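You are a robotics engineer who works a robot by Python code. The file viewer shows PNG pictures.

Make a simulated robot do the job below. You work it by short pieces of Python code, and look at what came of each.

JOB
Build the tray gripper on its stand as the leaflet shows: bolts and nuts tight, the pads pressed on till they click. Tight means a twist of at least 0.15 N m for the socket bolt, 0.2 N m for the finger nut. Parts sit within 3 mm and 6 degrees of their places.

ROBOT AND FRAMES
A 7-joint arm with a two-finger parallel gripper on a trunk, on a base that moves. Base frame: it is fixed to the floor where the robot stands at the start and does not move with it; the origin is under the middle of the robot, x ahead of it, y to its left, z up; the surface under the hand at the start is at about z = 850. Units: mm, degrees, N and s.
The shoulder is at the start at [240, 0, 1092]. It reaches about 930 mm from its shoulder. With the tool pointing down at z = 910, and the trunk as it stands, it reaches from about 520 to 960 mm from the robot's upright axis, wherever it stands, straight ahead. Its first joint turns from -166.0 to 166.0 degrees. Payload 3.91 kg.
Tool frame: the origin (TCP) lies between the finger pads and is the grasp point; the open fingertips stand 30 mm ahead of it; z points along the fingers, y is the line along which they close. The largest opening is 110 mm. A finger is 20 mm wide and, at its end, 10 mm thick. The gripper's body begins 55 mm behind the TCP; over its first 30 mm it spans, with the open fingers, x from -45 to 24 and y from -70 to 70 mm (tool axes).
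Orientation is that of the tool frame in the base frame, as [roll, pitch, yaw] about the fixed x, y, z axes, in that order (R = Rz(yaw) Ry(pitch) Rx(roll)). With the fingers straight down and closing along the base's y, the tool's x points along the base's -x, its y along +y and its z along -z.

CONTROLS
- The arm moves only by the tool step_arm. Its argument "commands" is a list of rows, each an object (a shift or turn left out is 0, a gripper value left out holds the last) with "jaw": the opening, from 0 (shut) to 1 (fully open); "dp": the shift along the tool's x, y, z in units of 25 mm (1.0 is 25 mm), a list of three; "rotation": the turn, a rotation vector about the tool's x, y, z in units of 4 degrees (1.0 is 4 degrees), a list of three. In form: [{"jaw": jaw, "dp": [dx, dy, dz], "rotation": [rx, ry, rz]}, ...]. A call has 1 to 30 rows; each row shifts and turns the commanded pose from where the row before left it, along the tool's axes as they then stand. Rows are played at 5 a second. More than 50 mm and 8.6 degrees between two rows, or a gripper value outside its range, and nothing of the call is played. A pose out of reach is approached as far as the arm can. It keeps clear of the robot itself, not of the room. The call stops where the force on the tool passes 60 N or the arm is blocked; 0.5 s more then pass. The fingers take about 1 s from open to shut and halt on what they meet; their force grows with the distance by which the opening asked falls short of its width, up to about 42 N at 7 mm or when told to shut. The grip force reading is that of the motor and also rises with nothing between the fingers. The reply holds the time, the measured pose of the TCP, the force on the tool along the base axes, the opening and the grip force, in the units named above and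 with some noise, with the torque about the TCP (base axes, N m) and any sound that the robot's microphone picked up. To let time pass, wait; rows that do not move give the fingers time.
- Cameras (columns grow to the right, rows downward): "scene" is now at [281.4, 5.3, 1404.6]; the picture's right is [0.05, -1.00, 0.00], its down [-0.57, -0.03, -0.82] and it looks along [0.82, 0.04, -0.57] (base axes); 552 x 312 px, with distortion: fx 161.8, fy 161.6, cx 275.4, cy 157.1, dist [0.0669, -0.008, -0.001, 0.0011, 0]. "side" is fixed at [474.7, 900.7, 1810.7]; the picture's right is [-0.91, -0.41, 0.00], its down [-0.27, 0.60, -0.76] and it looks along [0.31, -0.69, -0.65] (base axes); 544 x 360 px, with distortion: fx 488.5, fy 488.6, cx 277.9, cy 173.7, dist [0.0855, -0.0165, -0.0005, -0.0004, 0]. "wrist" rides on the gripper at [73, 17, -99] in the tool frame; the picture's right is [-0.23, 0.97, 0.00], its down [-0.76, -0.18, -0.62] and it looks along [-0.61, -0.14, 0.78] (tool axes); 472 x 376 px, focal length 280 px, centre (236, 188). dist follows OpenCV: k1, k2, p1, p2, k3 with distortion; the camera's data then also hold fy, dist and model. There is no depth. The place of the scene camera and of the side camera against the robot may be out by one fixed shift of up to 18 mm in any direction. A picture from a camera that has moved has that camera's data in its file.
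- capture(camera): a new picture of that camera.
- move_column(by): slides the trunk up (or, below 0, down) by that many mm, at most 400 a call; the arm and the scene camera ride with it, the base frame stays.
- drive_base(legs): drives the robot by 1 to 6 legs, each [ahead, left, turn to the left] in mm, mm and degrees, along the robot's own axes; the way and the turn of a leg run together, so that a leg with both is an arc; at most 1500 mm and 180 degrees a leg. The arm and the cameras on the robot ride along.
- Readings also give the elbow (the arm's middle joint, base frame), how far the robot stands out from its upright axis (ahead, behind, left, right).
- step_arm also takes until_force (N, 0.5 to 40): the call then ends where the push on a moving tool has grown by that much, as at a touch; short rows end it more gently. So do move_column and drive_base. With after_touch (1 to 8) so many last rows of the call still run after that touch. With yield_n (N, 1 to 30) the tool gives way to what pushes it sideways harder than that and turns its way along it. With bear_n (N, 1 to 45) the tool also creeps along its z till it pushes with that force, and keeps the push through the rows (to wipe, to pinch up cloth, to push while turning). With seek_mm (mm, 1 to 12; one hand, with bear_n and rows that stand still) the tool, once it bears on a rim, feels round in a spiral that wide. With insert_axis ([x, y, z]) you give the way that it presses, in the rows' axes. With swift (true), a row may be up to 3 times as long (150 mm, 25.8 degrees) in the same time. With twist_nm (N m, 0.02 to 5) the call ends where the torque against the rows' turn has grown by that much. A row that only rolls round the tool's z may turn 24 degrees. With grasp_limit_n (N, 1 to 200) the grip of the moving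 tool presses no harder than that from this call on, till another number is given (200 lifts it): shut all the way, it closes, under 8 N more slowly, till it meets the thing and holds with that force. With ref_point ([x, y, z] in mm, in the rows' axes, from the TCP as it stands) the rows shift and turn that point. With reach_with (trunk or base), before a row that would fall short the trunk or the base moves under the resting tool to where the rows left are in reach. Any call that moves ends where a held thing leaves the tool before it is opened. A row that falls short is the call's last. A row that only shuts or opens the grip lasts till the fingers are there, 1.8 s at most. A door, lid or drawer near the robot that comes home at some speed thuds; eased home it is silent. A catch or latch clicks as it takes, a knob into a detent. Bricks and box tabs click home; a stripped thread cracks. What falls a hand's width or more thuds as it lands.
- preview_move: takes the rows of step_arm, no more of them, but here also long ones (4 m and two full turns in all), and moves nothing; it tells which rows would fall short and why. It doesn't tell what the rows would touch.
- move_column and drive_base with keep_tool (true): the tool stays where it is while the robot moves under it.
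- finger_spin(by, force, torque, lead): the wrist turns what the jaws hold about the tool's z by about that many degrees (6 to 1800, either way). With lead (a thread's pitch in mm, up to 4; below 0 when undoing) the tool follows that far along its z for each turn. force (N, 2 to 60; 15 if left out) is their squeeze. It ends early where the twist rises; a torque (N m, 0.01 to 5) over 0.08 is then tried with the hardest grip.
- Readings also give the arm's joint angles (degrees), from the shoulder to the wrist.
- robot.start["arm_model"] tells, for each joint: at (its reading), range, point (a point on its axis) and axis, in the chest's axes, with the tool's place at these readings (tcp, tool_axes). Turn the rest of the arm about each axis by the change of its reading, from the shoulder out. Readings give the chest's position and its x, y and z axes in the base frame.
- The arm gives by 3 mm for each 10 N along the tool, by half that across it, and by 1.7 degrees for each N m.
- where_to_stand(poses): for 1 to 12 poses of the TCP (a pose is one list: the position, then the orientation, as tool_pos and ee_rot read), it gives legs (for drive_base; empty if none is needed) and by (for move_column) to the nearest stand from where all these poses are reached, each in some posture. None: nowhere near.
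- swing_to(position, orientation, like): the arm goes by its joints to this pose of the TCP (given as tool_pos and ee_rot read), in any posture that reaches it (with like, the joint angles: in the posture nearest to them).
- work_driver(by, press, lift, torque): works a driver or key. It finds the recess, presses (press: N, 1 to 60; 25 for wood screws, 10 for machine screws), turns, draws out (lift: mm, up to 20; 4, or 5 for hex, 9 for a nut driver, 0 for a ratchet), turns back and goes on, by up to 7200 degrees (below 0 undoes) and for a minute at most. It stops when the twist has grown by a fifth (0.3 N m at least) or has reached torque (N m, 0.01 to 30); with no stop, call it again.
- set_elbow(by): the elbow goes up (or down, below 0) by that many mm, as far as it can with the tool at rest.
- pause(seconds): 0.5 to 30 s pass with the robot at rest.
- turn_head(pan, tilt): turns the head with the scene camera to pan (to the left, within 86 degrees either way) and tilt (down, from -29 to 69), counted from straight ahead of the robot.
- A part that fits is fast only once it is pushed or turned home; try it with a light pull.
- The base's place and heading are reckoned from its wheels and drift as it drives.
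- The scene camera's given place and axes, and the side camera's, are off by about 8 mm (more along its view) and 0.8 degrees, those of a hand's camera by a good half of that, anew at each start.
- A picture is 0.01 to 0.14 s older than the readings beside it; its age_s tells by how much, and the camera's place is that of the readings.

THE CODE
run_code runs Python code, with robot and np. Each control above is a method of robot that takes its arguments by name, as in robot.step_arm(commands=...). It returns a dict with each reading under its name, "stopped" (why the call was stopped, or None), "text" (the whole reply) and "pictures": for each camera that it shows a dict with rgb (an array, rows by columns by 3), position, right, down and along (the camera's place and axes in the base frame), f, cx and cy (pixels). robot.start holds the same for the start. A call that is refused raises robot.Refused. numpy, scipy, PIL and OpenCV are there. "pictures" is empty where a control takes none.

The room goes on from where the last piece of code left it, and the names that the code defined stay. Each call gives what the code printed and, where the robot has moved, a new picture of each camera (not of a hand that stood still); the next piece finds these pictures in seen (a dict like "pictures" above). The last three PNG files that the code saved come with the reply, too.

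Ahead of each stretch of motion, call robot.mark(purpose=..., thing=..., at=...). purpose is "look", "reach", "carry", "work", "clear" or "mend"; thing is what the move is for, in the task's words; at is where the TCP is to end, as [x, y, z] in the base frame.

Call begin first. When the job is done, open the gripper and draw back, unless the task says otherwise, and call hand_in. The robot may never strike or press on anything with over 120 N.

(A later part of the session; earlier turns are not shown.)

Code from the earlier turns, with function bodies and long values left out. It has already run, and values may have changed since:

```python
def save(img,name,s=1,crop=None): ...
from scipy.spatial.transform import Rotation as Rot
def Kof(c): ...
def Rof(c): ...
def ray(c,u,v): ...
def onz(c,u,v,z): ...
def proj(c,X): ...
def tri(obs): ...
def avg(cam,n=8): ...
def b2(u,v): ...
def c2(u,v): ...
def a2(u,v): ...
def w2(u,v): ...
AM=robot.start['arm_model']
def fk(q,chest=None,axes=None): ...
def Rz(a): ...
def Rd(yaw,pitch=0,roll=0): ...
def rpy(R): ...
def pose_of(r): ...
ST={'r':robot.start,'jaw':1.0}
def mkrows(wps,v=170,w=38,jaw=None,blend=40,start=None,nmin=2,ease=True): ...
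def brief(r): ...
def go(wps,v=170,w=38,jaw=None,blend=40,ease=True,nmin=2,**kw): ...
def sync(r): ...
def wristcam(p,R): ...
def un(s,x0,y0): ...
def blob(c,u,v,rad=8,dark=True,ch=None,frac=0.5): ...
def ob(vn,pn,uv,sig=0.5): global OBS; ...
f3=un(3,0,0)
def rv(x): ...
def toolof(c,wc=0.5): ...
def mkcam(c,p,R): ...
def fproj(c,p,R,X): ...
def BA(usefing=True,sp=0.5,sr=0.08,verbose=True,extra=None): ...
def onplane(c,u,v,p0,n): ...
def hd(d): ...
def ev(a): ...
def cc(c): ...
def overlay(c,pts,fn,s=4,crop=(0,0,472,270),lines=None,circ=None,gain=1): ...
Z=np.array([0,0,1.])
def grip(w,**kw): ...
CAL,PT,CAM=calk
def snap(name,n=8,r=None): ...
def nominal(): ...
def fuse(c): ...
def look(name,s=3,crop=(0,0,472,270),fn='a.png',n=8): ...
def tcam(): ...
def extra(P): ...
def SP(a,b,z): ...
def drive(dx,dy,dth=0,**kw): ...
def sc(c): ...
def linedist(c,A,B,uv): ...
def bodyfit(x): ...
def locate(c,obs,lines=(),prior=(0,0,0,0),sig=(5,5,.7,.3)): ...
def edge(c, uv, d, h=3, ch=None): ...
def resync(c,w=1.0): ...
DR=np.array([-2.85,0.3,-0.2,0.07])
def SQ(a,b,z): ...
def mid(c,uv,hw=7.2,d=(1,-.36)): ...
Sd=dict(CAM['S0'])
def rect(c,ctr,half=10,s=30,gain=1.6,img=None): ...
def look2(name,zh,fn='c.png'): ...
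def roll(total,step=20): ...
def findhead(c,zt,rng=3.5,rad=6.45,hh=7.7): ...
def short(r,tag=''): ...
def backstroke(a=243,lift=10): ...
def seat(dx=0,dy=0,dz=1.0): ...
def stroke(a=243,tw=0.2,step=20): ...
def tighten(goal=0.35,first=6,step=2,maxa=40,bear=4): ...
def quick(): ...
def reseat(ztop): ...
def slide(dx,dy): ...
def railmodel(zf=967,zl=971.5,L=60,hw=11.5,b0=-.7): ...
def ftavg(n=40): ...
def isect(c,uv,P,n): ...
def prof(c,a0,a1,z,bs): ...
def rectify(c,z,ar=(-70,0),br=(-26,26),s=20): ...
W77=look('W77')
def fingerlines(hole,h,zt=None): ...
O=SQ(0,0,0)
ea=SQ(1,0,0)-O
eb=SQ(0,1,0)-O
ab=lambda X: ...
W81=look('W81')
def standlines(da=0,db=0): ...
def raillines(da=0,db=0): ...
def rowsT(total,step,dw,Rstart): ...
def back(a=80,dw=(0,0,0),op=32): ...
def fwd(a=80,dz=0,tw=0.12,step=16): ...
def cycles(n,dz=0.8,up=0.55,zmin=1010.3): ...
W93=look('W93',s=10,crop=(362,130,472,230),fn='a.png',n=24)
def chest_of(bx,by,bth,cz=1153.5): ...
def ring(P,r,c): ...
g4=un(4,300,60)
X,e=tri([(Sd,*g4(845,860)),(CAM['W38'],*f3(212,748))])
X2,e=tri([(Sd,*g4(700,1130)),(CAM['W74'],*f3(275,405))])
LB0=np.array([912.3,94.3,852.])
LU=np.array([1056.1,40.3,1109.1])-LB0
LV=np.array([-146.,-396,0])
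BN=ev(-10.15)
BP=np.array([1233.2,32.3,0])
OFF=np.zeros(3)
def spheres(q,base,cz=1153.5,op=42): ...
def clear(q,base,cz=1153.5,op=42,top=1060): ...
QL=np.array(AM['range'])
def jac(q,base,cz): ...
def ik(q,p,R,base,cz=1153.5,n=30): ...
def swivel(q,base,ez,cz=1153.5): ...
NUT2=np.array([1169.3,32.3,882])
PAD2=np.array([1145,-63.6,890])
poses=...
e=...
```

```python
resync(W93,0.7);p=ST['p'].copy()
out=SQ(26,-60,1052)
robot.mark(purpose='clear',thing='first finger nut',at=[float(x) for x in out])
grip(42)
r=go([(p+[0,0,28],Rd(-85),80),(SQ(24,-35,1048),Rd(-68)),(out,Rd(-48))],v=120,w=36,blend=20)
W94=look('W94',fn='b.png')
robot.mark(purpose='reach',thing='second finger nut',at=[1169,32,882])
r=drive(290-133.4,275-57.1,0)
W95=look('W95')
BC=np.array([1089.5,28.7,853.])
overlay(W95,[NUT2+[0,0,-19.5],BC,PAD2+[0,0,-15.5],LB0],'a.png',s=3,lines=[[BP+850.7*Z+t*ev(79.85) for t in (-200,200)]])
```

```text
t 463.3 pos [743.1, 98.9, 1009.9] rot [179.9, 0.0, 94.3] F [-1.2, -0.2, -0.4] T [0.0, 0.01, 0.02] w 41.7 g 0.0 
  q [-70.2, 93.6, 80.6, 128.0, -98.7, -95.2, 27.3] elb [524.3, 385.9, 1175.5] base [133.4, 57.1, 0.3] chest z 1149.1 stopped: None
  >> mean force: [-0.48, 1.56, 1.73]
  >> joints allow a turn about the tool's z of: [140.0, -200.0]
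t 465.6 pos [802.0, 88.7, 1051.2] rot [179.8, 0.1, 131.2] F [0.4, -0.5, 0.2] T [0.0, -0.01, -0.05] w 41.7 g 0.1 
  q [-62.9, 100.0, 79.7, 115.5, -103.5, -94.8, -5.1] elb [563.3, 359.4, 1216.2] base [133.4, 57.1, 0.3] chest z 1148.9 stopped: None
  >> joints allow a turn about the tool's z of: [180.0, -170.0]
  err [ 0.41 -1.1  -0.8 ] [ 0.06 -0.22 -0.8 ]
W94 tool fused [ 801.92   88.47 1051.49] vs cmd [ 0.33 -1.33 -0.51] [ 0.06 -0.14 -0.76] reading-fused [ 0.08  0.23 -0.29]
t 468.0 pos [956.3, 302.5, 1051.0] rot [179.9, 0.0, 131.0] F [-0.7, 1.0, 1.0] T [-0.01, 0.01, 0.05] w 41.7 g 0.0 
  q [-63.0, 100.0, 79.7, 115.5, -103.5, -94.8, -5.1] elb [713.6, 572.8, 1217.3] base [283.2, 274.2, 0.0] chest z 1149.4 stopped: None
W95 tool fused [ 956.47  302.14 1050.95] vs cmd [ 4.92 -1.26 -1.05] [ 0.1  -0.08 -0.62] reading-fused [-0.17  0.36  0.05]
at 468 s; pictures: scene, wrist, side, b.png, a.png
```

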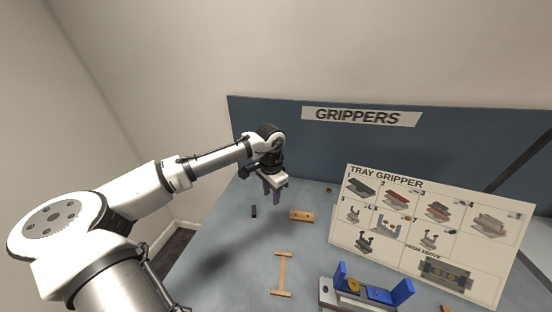

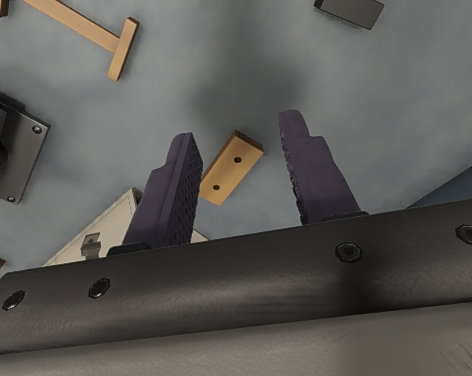

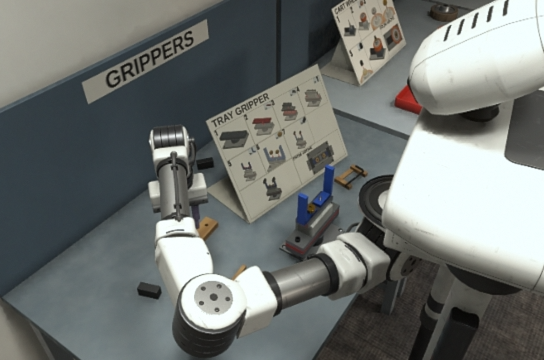

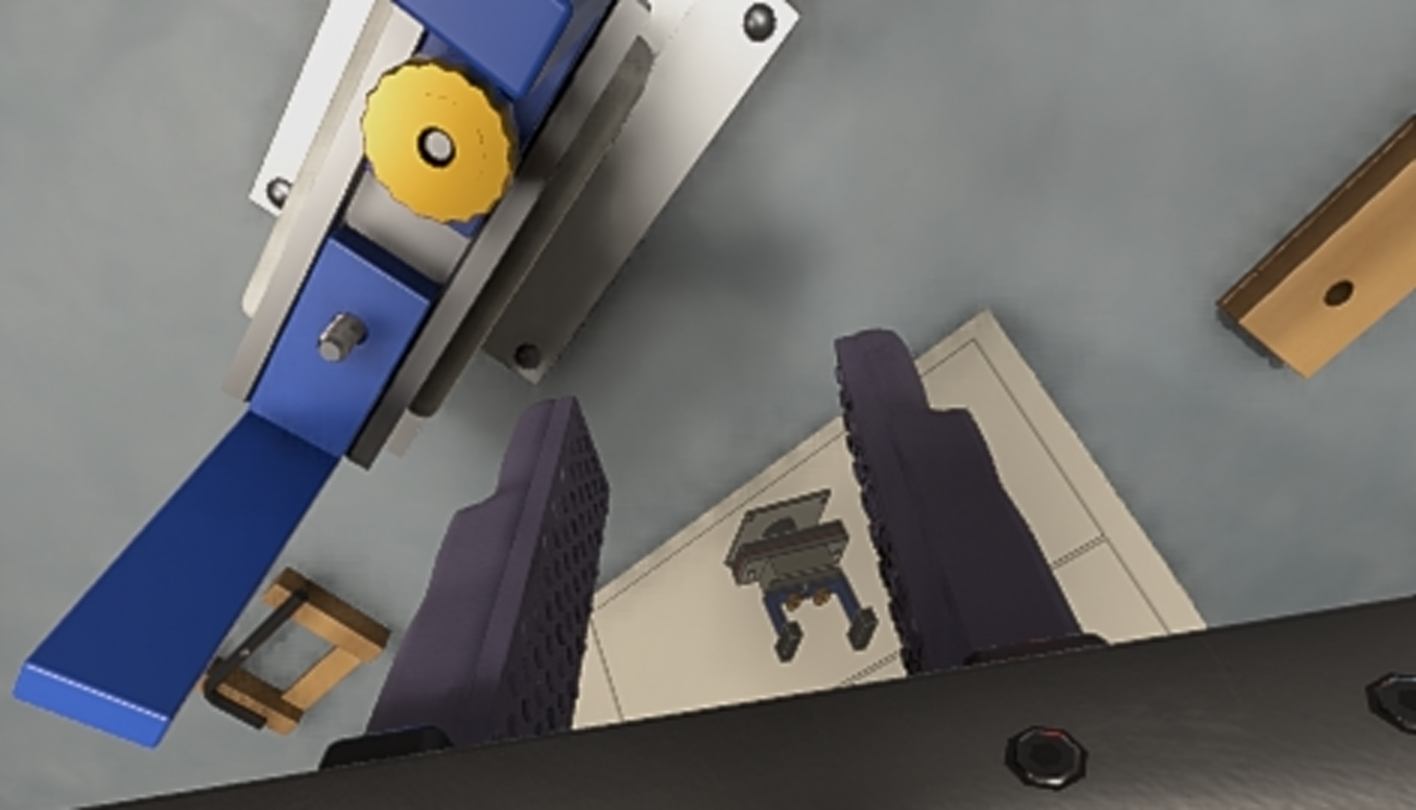

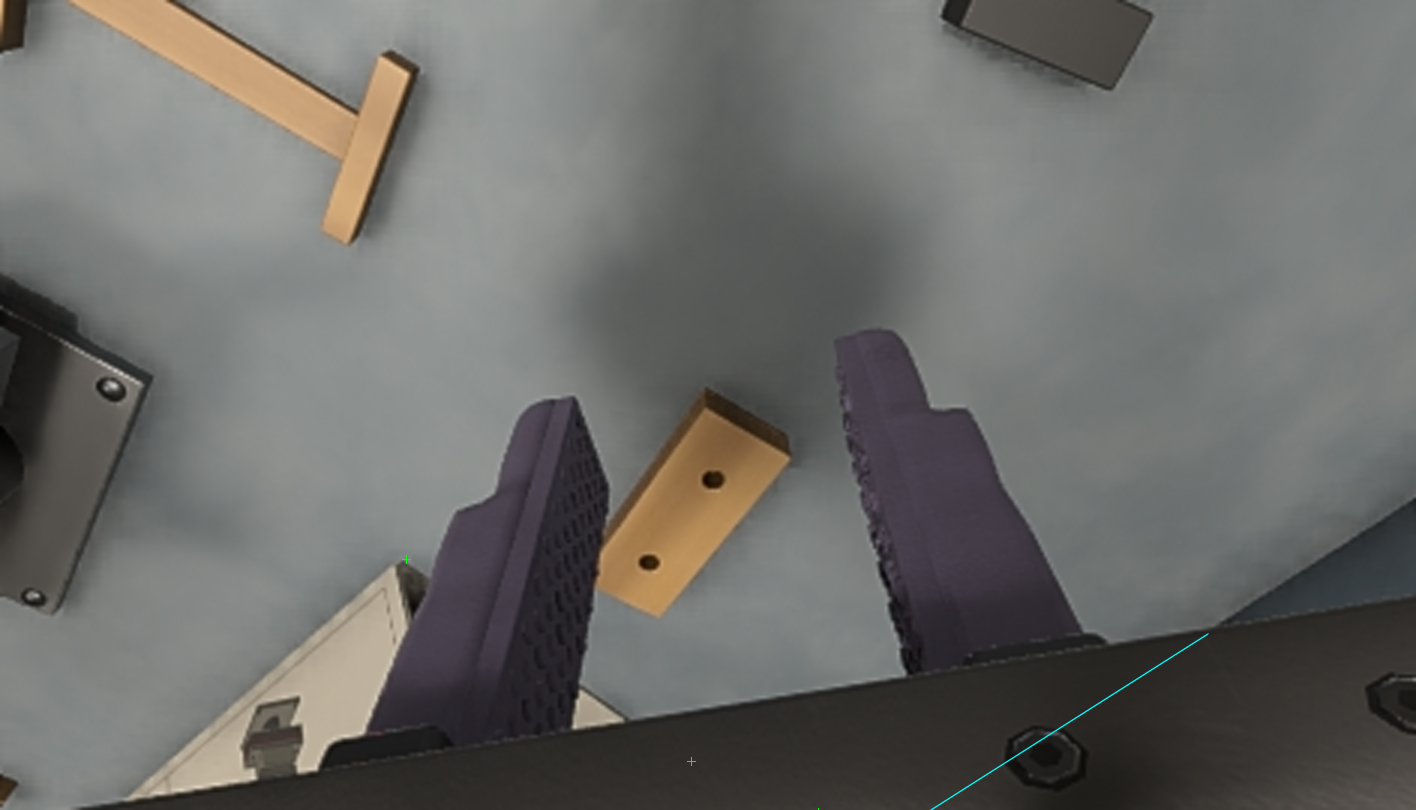

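```python
old=[onz(W94,*f3(759,21),857),onz(W94,*f3(527,355),857),onz(W94,*f3(976,339),860.6),onz(W94,*f3(1338,293),869.7),onz(W77,*un(12,30,105)(165,610),874.3),onz(W77,*un(12,30,105)(392,812),874.3)]
new=[onz(W95,*f3(111,388),857),onz(W95,*f3(33,597),857),onz(W95,*f3(387,587),860.6),onz(W95,*f3(649,562),869.7),onz(W95,*f3(1113,91),874.3),onz(W95,*f3(1154,15),874.3)]
for a,b in zip(old,new): print(a,b-a)
def rigid(old,new):
    A=np.array(old)[:,:2];B=np.array(new)[:,:2];a=A-A.mean(0);b=B-B.mean(0)
    th=np.degrees(np.arctan2((a[:,0]*b[:,1]-a[:,1]*b[:,0]).sum(),(a*b).sum()))
    t=np.r_[B.mean(0),0]-Rz(th)@np.r_[A.mean(0),0];print('rot',th);return lambda X:Rz(th)@np.array(X,float)+t
T1=rigid(old,new);print(T1(NUT2)-NUT2,T1(O)-O)
print('studs in W94',ab(onz(W94,*f3(436,146),991.5)),ab(onz(W94,*f3(333,346),990)),'upR top',[ab(onz(W94,*f3(*uv),1058.5)) for uv in [(22,662),(170,718),(157,750),(11,696)]])
r=ST['r'];print(r['chest position'],r['chest axes'])
def curbase():
    r=ST['r'];A=np.array(r['chest axes']);h=hd(A[0]);c=np.array(r['chest position'])-137.2*ev(h);return (c[0],c[1],h),c[2]
def simulate(wps,v=170,w=38,blend=40,op=42,top=1060,q0=None,start=None,every=2,base=None):
    rows,path=mkrows(wps,v,w,blend=blend,start=start);b,cz=curbase();b=base or b;q=np.array(ST['r']['joint angles'] if q0 is None else q0,float)
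    for i,(p,R) in enumerate(path):
        q,e=ik(q,p,R,b,cz)
        if i%every==0 or i==len(path)-1: print(i,p.round(),q.round(),'ez',round(fk(q,*chest_of(*b,cz))[0][3][2]),clear(q,b,cz,op,top),'' if e<1e-3 else 'OUT')
    return q
OFF=T1(NUT2)-NUT2
resync(W95,0.85)
N2=T1(NUT2)
wps=[(N2+[-20,150,75],Rd(-25)),(N2+[-5,35,38],Rd(-15),130),(N2+[-5,1,28],Rd(-15),70)]
simulate(wps)
```

```text
[795.29 131.09 857.  ] [-3.83 -2.72  0.  ]
[772.04   0.42 857.  ] [-3.95 -2.52  0.  ]
[913.12  84.29 860.6 ] [-3.69 -1.7   0.  ]
[1006.21  156.87  869.7 ] [-2.04 -0.07  0.  ]
[1049.85  382.02  874.3 ] [-3.1  -3.03  0.  ]
[1047.    401.61  874.3 ] [-3.79 -3.67  0.  ]
rot -0.02397275789068217
[-3.47 -2.38  0.  ] [-3.45 -2.2   0.  ]
studs in W94 [ 23.77  -0.77 991.5 ] [-22.81  -1.23 990.  ] upR top [array([ -56.26,    9.06, 1058.5 ]), array([ -55.62,  -12.35, 1058.5 ]), array([ -65.18,  -13.07, 1058.5 ]), array([ -65.57,    8.78, 1058.5 ])]
[426.0, 273.4, 1149.4] [[1.0, 0.0014, 0.0004], [-0.0014, 1.0, 0.0007], [-0.0004, -0.0007, 1.0]]
0 [ 956.  302. 1051.] [ -63.  100.   80.  116. -103.  -95.   -5.] ez 1218 {'leaf': (216.0, 'finger'), 'board': (255.0, 'body'), 'upr': (195.0, 'body')} 
2 [ 980.  286. 1039.] [ -58.  100.   82.  111. -102.  -93.   -8.] ez 1215 {'leaf': (187.0, 'body'), 'board': (230.0, 'body'), 'upr': (200.0, 'body')} 
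4 [1031.  254. 1014.] [-49.  99.  87. 101. -99. -91. -13.] ez 1205 {'leaf': (134.0, 'body'), 'board': (180.0, 'body'), 'upr': (199.0, 'upper')} 
6 [1082.  221.  988.] [-40.  97.  90.  90. -97. -90. -17.] ez 1191 {'leaf': (105.0, 'body'), 'board': (129.0, 'conn'), 'upr': (189.0, 'upper')} 
8 [1130.  187.  964.] [-30.  95.  93.  76. -95. -88. -19.] ez 1176 {'leaf': (96.0, 'body'), 'board': (76.0, 'conn'), 'upr': (169.0, 'upper')} 
10 [1150.  144.  946.] [-22.  93.  94.  68. -94. -87. -23.] ez 1165 {'leaf': (82.0, 'body'), 'board': (49.0, 'conn'), 'upr': (151.0, 'upper')} 
12 [1157.   97.  930.] [-15.  91.  95.  61. -94. -86. -29.] ez 1156 {'leaf': (73.0, 'fore0'), 'board': (35.0, 'conn'), 'upr': (129.0, 'upper')} 
14 [1161.   57.  918.] [ -9.  90.  95.  55. -93. -86. -31.] ez 1148 {'leaf': (49.0, 'fore45'), 'board': (25.0, 'conn'), 'upr': (110.0, 'upper')} 
16 [1161.   34.  911.] [ -5.  90.  96.  51. -93. -85. -31.] ez 1143 {'leaf': (34.0, 'fore65'), 'board': (20.0, 'conn'), 'upr': (98.0, 'upper')} 
17 [1161.   31.  910.] [ -4.  89.  96.  51. -93. -85. -31.] ez 1142 {'leaf': (32.0, 'fore65'), 'board': (20.0, 'conn'), 'upr': (96.0, 'upper')}
at 468 s; pictures: none, as the robot has not moved
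```

```python
PAD1=np.array([1023.8,387.5,890])
def shiftworld(d):
    global DR,O,LB0,BP,BC,NUT2,PAD2,PAD1,OFF,Sd
    d=np.array([d[0],d[1],0.]);DR=np.array(DR,float);DR[:3]+=d;O0=O.copy();O=SQ(0,0,0);assert np.allclose(O-O0,d)
    LB0=LB0+d;BP=BP+d;BC=BC+d;NUT2=NUT2+d;PAD2=PAD2+d;PAD1=PAD1+d;OFF=np.zeros(3);Sd=dict(Sd);Sd['position']=np.array(Sd['position'])+d
shiftworld([-3.45,-2.3])
r=go(wps,v=160)
W96=look('W96')
overlay(W96,[NUT2+[0,0,-19.5],BC,PAD2+[0,0,-15.5],LB0],'a.png',s=3,lines=[[BP+850.7*Z+t*ev(79.85) for t in (-200,200)]],circ=[(NUT2+[0,0,-19.5],12.8)])
print(clear(r['joint angles'],*curbase()))
```

```text
t 471.6 pos [1163.1, 31.0, 909.4] rot [179.9, 0.1, 164.7] F [0.0, 0.0, 0.1] T [0.03, 0.03, 0.0] w 41.7 g 0.0 
  q [-4.1, 89.2, 95.1, 50.6, -92.4, -85.5, -31.0] elb [888.1, 263.6, 1139.4] base [283.5, 274.6, 0.0] chest z 1148.8 stopped: None
  >> joints allow a turn about the tool's z of: [200.0, -140.0]
  err [ 2.27  0.08 -0.6 ] [ 0.07 -0.12 -0.3 ]
W96 tool fused [1162.82   30.42  909.65] vs cmd [ 1.98 -0.49 -0.35] [ 0.13 -0.15 -0.34] reading-fused [ 0.28  0.58 -0.25]
{'leaf': (32.0, 'fore65'), 'board': (18.0, 'conn'), 'upr': (94.0, 'upper')}
at 472 s; pictures: scene, wrist, side, a.png
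```

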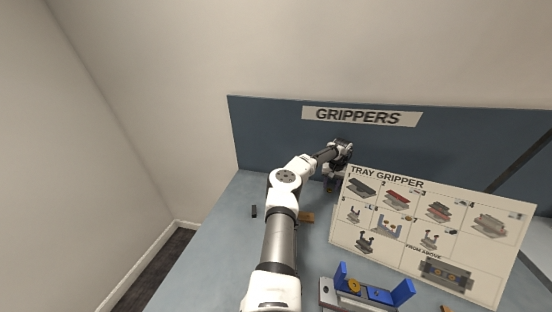

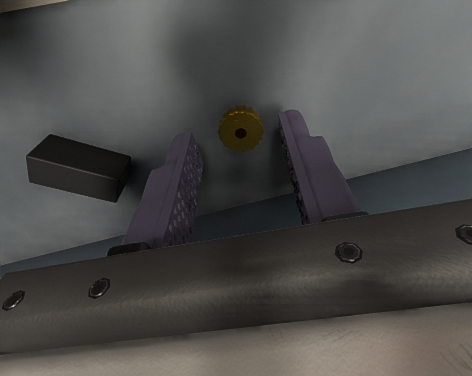

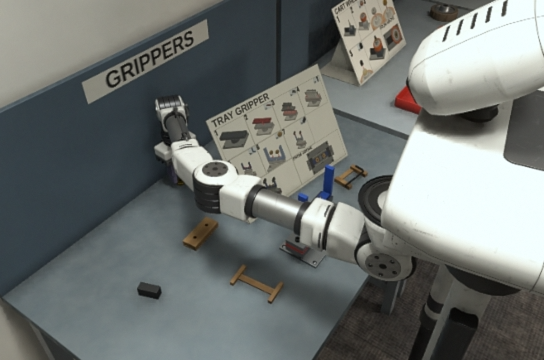

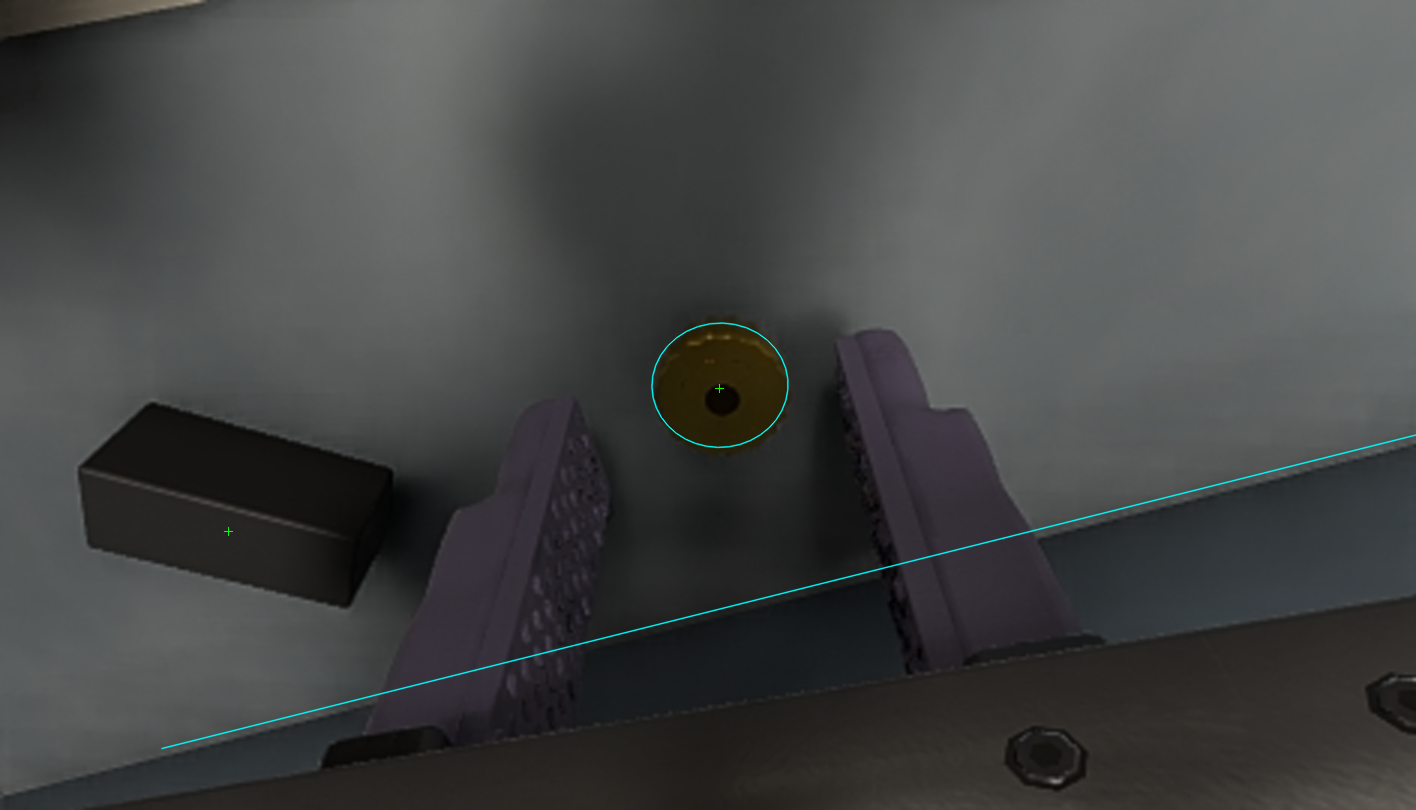

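```python
N=onz(W96,*f3(722,399.5),862.6);print('nut',N,'board',[(onz(W96,*f3(*uv),850.7)-BP)@BN for uv in [(10,795),(300,722),(700,622),(1400,449)]])
P=[onz(W96,*f3(*uv),874.5) for uv in [(79,467),(352,540),(347,608),(88,547)]];print('pad2',np.mean(P,0),hd(P[1]-P[0]),hd(P[2]-P[3]),[round(np.linalg.norm(P[i]-P[i-1]),1) for i in range(4)],onz(W96,*f3(151,402),850.7)-P[0],onz(W96,*f3(393,469),850.7)-P[1])
PAD2=np.r_[np.mean(P,0)[:2],890];PAD2H=(hd(P[1]-P[0])+hd(P[2]-P[3]))/2
resync(W96,0.65)
r=go([([N[0],N[1],896],Rd(-15)),([N[0],N[1],882.3],Rd(-15))],v=40,blend=8)
r=grip(0)
W97=look('W97')
X=W97['p']+W97['R']@np.array([0,0,W97['p'][2]-862.6])
overlay(W97,[X],'a.png',s=6,crop=(130,80,360,240),circ=[(X,12.8),(X,3.2)],gain=1.5)
print(clear(r['joint angles'],*curbase()))
SR=SQ(-23.8,-.7,990);R=Rd(-60);tp=SR+[0,0,35.5];p=W97['p']
wps=[(p+[-4,8,32],Rd(-15),90),(p+[-25,130,75],Rd(-20)),([960,215,1030],Rd(-42)),(SQ(-5,-60,1040),Rd(-58)),(tp+[6,2,8],R,110),(tp,R,35)]
simulate(wps,op=25);print(robot.preview_move(commands=mkrows(wps)[0][:30])['text'],len(mkrows(wps)[0]))
```

```text
nut [1168.17   29.3   862.6 ] board [np.float64(3.546299820999838), np.float64(3.078771146703909), np.float64(2.766898017765287), np.float64(2.898528390039811)]
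pad2 [1142.9   -69.34  874.5 ] 41.15371227577189 42.3228363152583 [np.float64(19.8), np.float64(48.7), np.float64(18.8), np.float64(49.5)] [ -0.04   1.51 -23.8 ] [ -0.52   1.99 -23.8 ]
t 473.2 pos [1168.3, 28.8, 883.5] rot [179.8, 0.2, 165.2] F [-0.3, 0.1, 0.0] T [-0.01, 0.0, -0.01] w 41.7 g 0.1 
  q [-2.6, 86.8, 95.2, 47.1, -91.0, -83.9, -29.7] elb [886.8, 255.9, 1127.3] base [283.5, 274.6, 0.0] chest z 1148.8 stopped: None
  >> joints allow a turn about the tool's z of: [200.0, -140.0]
  err [ 0.13 -0.5   1.2 ] [ 0.14 -0.24  0.2 ]
t 474.4 pos [1168.5, 28.8, 883.4] rot [-179.7, -0.1, 165.2] F [0.2, 0.1, 0.5] T [0.0, -0.04, -0.01] w 24.4 g 42.0 
  q [-2.5, 86.7, 94.9, 46.6, -91.3, -84.0, -29.2] elb [884.6, 256.0, 1124.2] base [283.5, 274.6, 0.0] chest z 1148.8 stopped: None
  >> mean force: [0.05, -0.11, 0.1]
  >> joints allow a turn about the tool's z of: [200.0, -140.0]
W97 tool fused [1168.71   29.16  883.85] vs cmd [ 0.54 -0.14  1.55] [-0.23  0.14  0.22] reading-fused [-0.21 -0.36 -0.45]
{'leaf': (37.0, 'fore65'), 'board': (11.0, 'conn'), 'upr': (83.0, 'upper')}
0 [1168.   29.  882.] [ -3.  87.  95.  47. -91. -84. -29.] ez 1125 {'leaf': (36.0, 'fore65'), 'board': (12.0, 'conn'), 'upr': (83.0, 'upper')} 
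2 [1166.   33.  899.] [ -4.  88.  95.  49. -92. -85. -30.] ez 1134 {'leaf': (36.0, 'fore65'), 'board': (15.0, 'conn'), 'upr': (91.0, 'upper')} 
4 [1159.   70.  927.] [-11.  90.  94.  58. -92. -87. -31.] ez 1149 {'leaf': (58.0, 'fore45'), 'board': (28.0, 'conn'), 'upr': (116.0, 'upper')} 
6 [1148.  131.  949.] [-21.  92.  93.  68. -93. -88. -28.] ez 1162 {'leaf': (74.0, 'body'), 'board': (50.0, 'conn'), 'upr': (147.0, 'upper')} 
8 [1110.  169.  972.] [-30.  95.  91.  81. -95. -90. -27.] ez 1176 {'leaf': (70.0, 'body'), 'board': (93.0, 'conn'), 'upr': (169.0, 'upper')} 
10 [1050.  188.  995.] [-39.  96.  88.  96. -97. -91. -26.] ez 1191 {'leaf': (64.0, 'body'), 'board': (154.0, 'conn'), 'upr': (187.0, 'upper')} 
12 [ 990.  205. 1018.] [-47.  98.  85. 109. -99. -92. -25.] ez 1203 {'leaf': (100.0, 'body'), 'board': (212.0, 'body'), 'upr': (175.0, 'body')} 
14 [ 936.  192. 1031.] [ -49.   99.   82.  119. -102.  -93.  -26.] ez 1211 {'leaf': (115.0, 'finger'), 'board': (258.0, 'body'), 'upr': (119.0, 'body')} 
16 [ 887.  146. 1034.] [ -45.  100.   80.  126. -104.  -92.  -33.] ez 1218 {'leaf': (111.0, 'finger'), 'board': (295.0, 'body'), 'upr': (72.0, 'body')} 
18 [ 839.  101. 1037.] [ -38.  102.   79.  130. -106.  -91.  -40.] ez 1227 {'leaf': (121.0, 'finger'), 'board': (332.0, 'body'), 'upr': (57.0, 'body')} 
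20 [ 791.   62. 1039.] [ -30.  103.   78.  133. -107.  -89.  -46.] ez 1237 {'leaf': (148.0, 'finger'), 'board': (367.0, 'fore300'), 'upr': (33.0, 'body')} 
22 [ 750.   52. 1034.] [ -27.  104.   78.  138. -108.  -88.  -52.] ez 1243 {'leaf': (175.0, 'finger'), 'board': (365.0, 'fore300'), 'upr': (15.0, 'finger')} 
24 [ 732.   49. 1027.] [ -25.  104.   79.  140. -108.  -86.  -56.] ez 1243 {'leaf': (185.0, 'finger'), 'board': (364.0, 'fore300'), 'upr': (9.0, 'finger')} 
25 [ 731.   49. 1026.] [ -25.  104.   79.  140. -108.  -86.  -56.] ez 1243 {'leaf': (185.0, 'finger'), 'board': (364.0, 'fore300'), 'upr': (9.0, 'finger')} 
every row is in reach 25
at 474 s; pictures: scene, wrist, side, a.png
```

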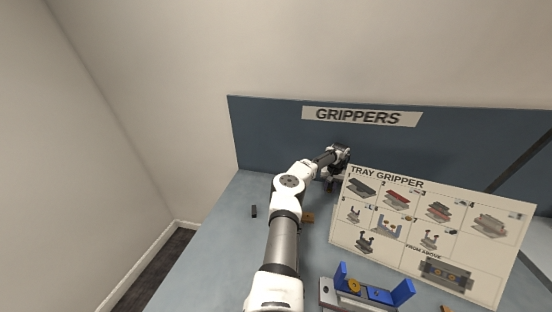

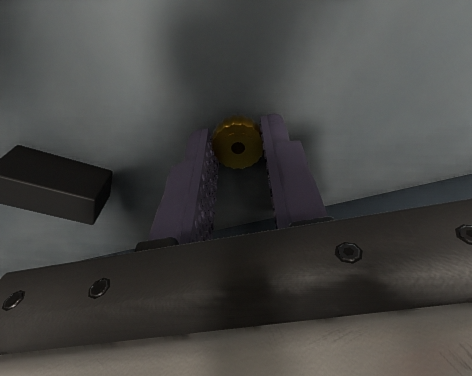

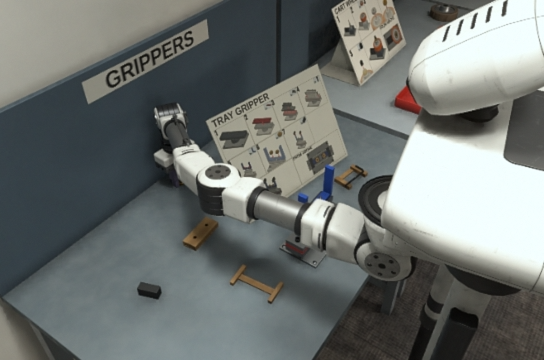

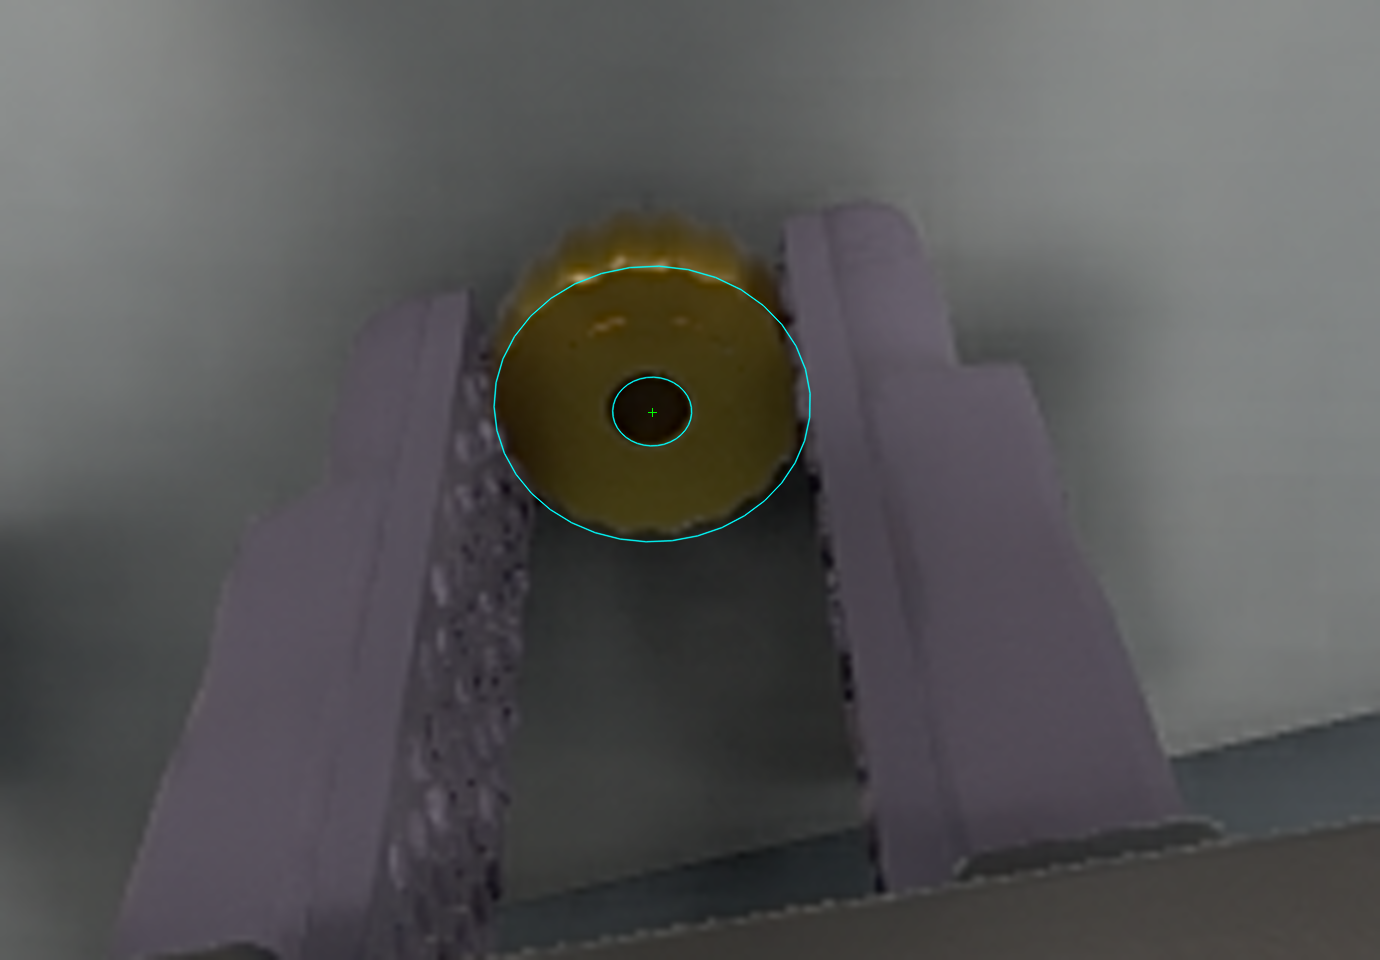

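```python
NH=W97['R'].T@(onz(W97,*un(6,130,80)(649,409),862.6)-W97['p']);print('NH',NH)
tp=SR-R@NH;tp[2]=1027.7
robot.mark(purpose='carry',thing='second finger nut onto the right stud',at=[float(tp[0]),float(tp[1]),1015])
resync(W97,0.4)
wps=[(p+[-4,8,32],Rd(-15),90),(p+[-25,130,75],Rd(-20)),([960,205,1030],Rd(-42)),(SQ(-5,-60,1042),Rd(-58)),(tp+[6,2,8],R,110),(tp,R,30)]
r=go(wps,blend=55)
W98=look('W98')
nb=W98['p']+W98['R']@(NH+[0,0,11.9]);print('nut bottom',ab(nb))
overlay(W98,[SQ(23.7,-.4,991.5)],'a.png',s=5,crop=(100,0,400,240),lines=standlines()+raillines(),circ=[(SQ(23.7,-.4,991.5),3.2)])
```

```text
NH [ 0.28 -0.16 21.25]
t 479.5 pos [730.7, 47.3, 1027.3] rot [-179.9, 0.0, 119.9] F [-0.2, 0.4, -0.1] T [-0.01, -0.03, 0.02] w 24.4 g 41.2 
  q [-24.8, 105.0, 78.9, 139.7, -108.2, -85.5, -55.4] elb [855.0, 385.2, 1250.8] base [283.5, 274.6, 0.0] chest z 1150.0 stopped: None
  >> joints allow a turn about the tool's z of: [230.0, -120.0]
  err [-0.62 -1.38 -0.4 ] [-0.05  0.09 -0.1 ]
W98 tool fused [ 730.75   47.51 1027.04] vs cmd [-0.57 -1.17 -0.66] [-0.02  0.07 -0.14] reading-fused [-0.05 -0.21  0.26]
nut bottom [-25.07  -0.31 993.89]
at 479 s; pictures: scene, wrist, side, a.png
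```

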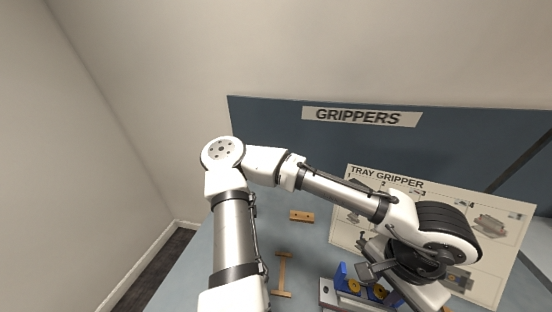

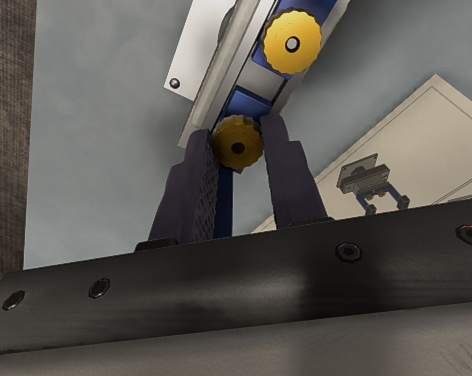

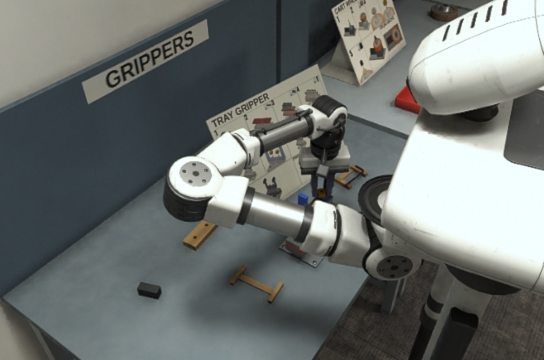

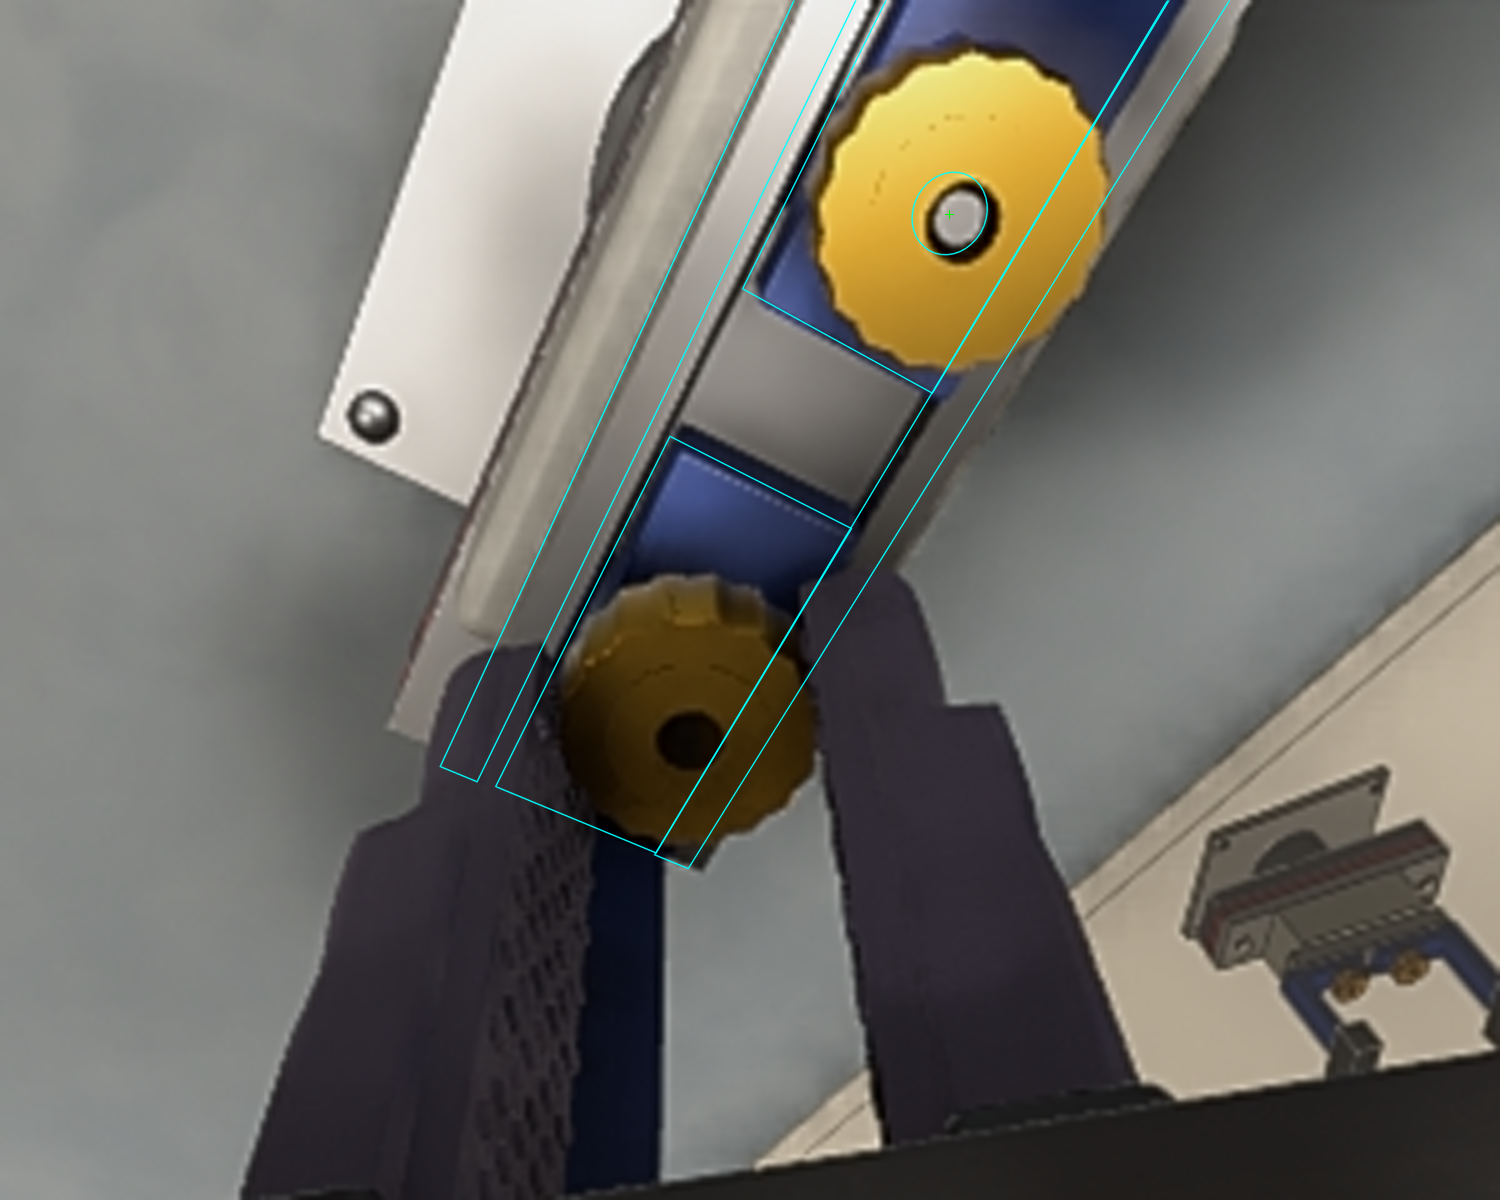

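```python
tp=W98['p']+0.3*ea-1.4*eb
resync(W98,0.65)
r=go([([tp[0],tp[1],1025.3],R,8),([tp[0],tp[1],1013.5],R,11)],v=10,blend=1,until_force=4)
W99=look('W99')
nb=W99['p']+W99['R']@(NH+[0,0,11.9]);print('nut bottom',ab(nb))
overlay(W99,[SQ(23.6,-1.6,991.5)],'a.png',s=5,crop=(100,0,400,240),lines=standlines(0,-1.2)+raillines(0,-1.2),circ=[(SQ(23.6,-1.6,991.5),3.2)])
```

```text
t 481.8 pos [730.9, 47.8, 1016.4] rot [-179.8, 0.0, 119.9] F [-0.4, -0.9, 0.9] T [-0.04, 0.04, 0.01] w 24.4 g 41.7 
  q [-24.6, 104.2, 80.9, 139.9, -106.1, -84.7, -55.4] elb [857.7, 385.3, 1241.9] base [283.5, 274.6, 0.0] chest z 1150.0 stopped: stopped in row 9: the force on the tool changed by as much as was asked; the commanded pose now lies on the row's line, as far along as the tool got
  >> joints allow a turn about the tool's z of: [230.0, -120.0]
  >> stopped in row 9: the force on the tool changed by as much as was asked; the commanded pose now lies on the row's line, as far along as the tool got
  err [-1.28  0.24  2.9 ] [-0.1   0.17 -0.1 ]
W99 tool fused [ 731.59   47.04 1015.33] vs cmd [ 0.69 -0.76 -1.07] [ 0.01 -0.02 -0.03] reading-fused [-0.69  0.76  1.07]
nut bottom [-25.44  -1.17 982.18]
at 482 s; pictures: scene, wrist, side, a.png
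```

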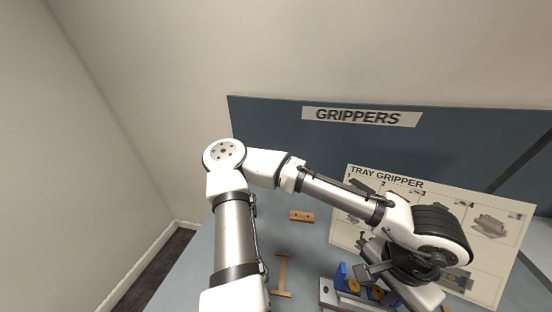

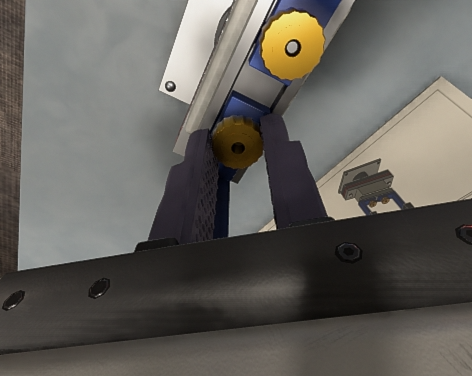

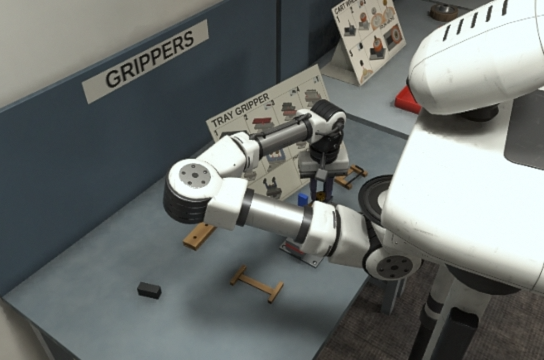

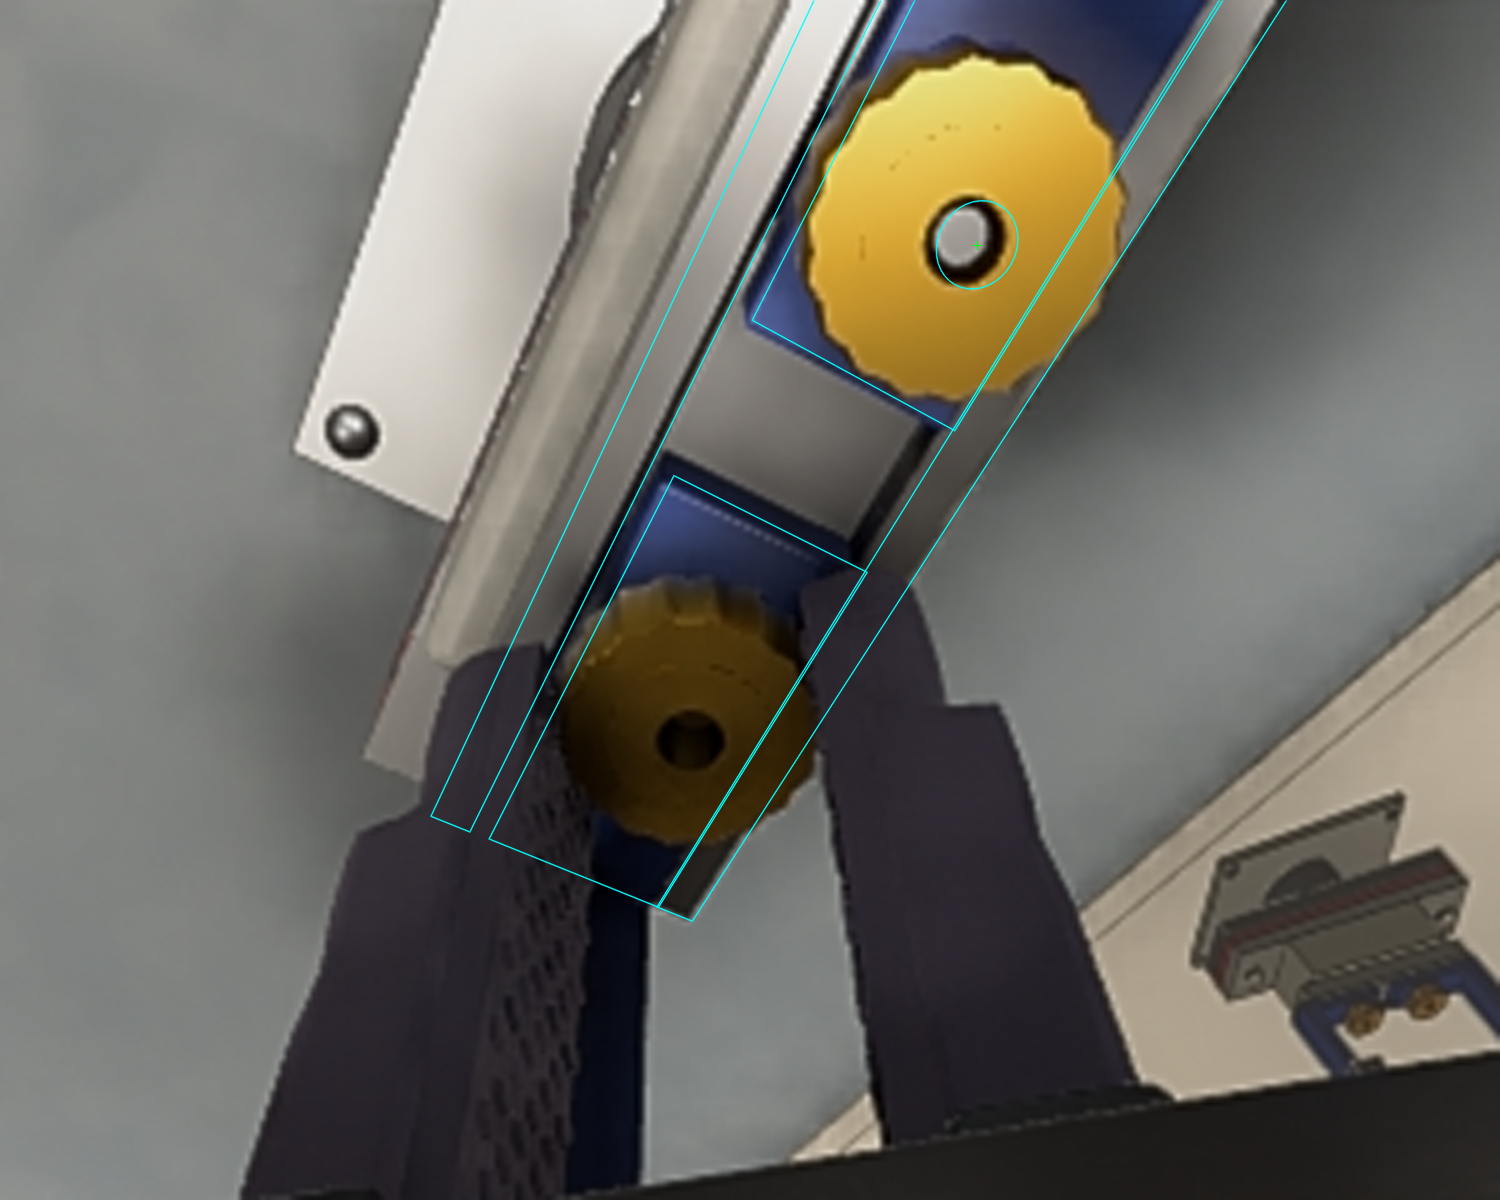

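```python
robot.mark(purpose='work',thing='turn the second finger nut tight',at=[731.5,47.5,1012])
r=short(robot.step_arm(commands=roll(80,14),bear_n=3,twist_nm=0.15,ref_point=[0.8,-0.2,27]),'turn')
if not r['stopped']:
    r=back(80,(0.4,0.5,-0.8))
    r=cycles(3,dz=0.7,up=0.4)
W100=look('W100',s=8,crop=(180,90,300,190),fn='c.png')
```

```text
turn t 483.6 [730.5, 47.4, 1014.7] yaw -140.1 F [0.2, 3.1, 2.9] T [-0.01, 0.01, 0.02] w 24.4 q67 [-95.2, 21.6] elbz 1179.8  
back t 486.0 [731.3, 46.9, 1013.3] yaw -59.7 F [-0.1, 0.0, -1.0] T [-0.03, 0.02, -0.03] w 32.1 q67 [-87.7, -57.2] elbz 1225.1  
fwd  t 488.2 [731.5, 47.3, 1013.2] yaw -140.0 F [-1.1, 2.5, -0.7] T [-0.04, -0.01, 0.02] w 24.6 q67 [-95.6, 21.4] elbz 1175.4  
back t 490.2 [731.4, 46.6, 1012.6] yaw -59.5 F [0.2, 0.0, 0.3] T [0.01, -0.01, 0.02] w 31.6 q67 [-87.6, -57.1] elbz 1222.2  
fwd  t 492.5 [730.8, 47.1, 1012.3] yaw -139.7 F [-0.5, 0.4, 0.2] T [-0.01, 0.01, 0.01] w 24.7 q67 [-95.5, 21.1] elbz 1174.9  
back t 494.6 [732.5, 46.0, 1012.6] yaw -59.6 F [0.2, -0.1, 0.0] T [-0.03, 0.03, 0.01] w 31.4 q67 [-87.5, -57.0] elbz 1223.8  
fwd  t 496.8 [730.8, 47.6, 1012.8] yaw -140.1 F [-3.3, 3.3, 0.6] T [-0.06, 0.0, 0.05] w 24.3 q67 [-95.8, 21.3] elbz 1176.2  
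back t 499.2 [731.3, 47.2, 1012.8] yaw -60.0 F [-0.2, -1.0, 0.4] T [0.01, 0.01, 0.04] w 32.2 q67 [-88.6, -57.2] elbz 1219.0  
W100 tool fused [ 730.99   46.96 1012.61] vs cmd [-0.31 -0.24 -0.19] [-0.02  0.03 -0.01] reading-fused [0.31 0.24 0.19]
at 499 s; pictures: scene, wrist, side, c.png
```

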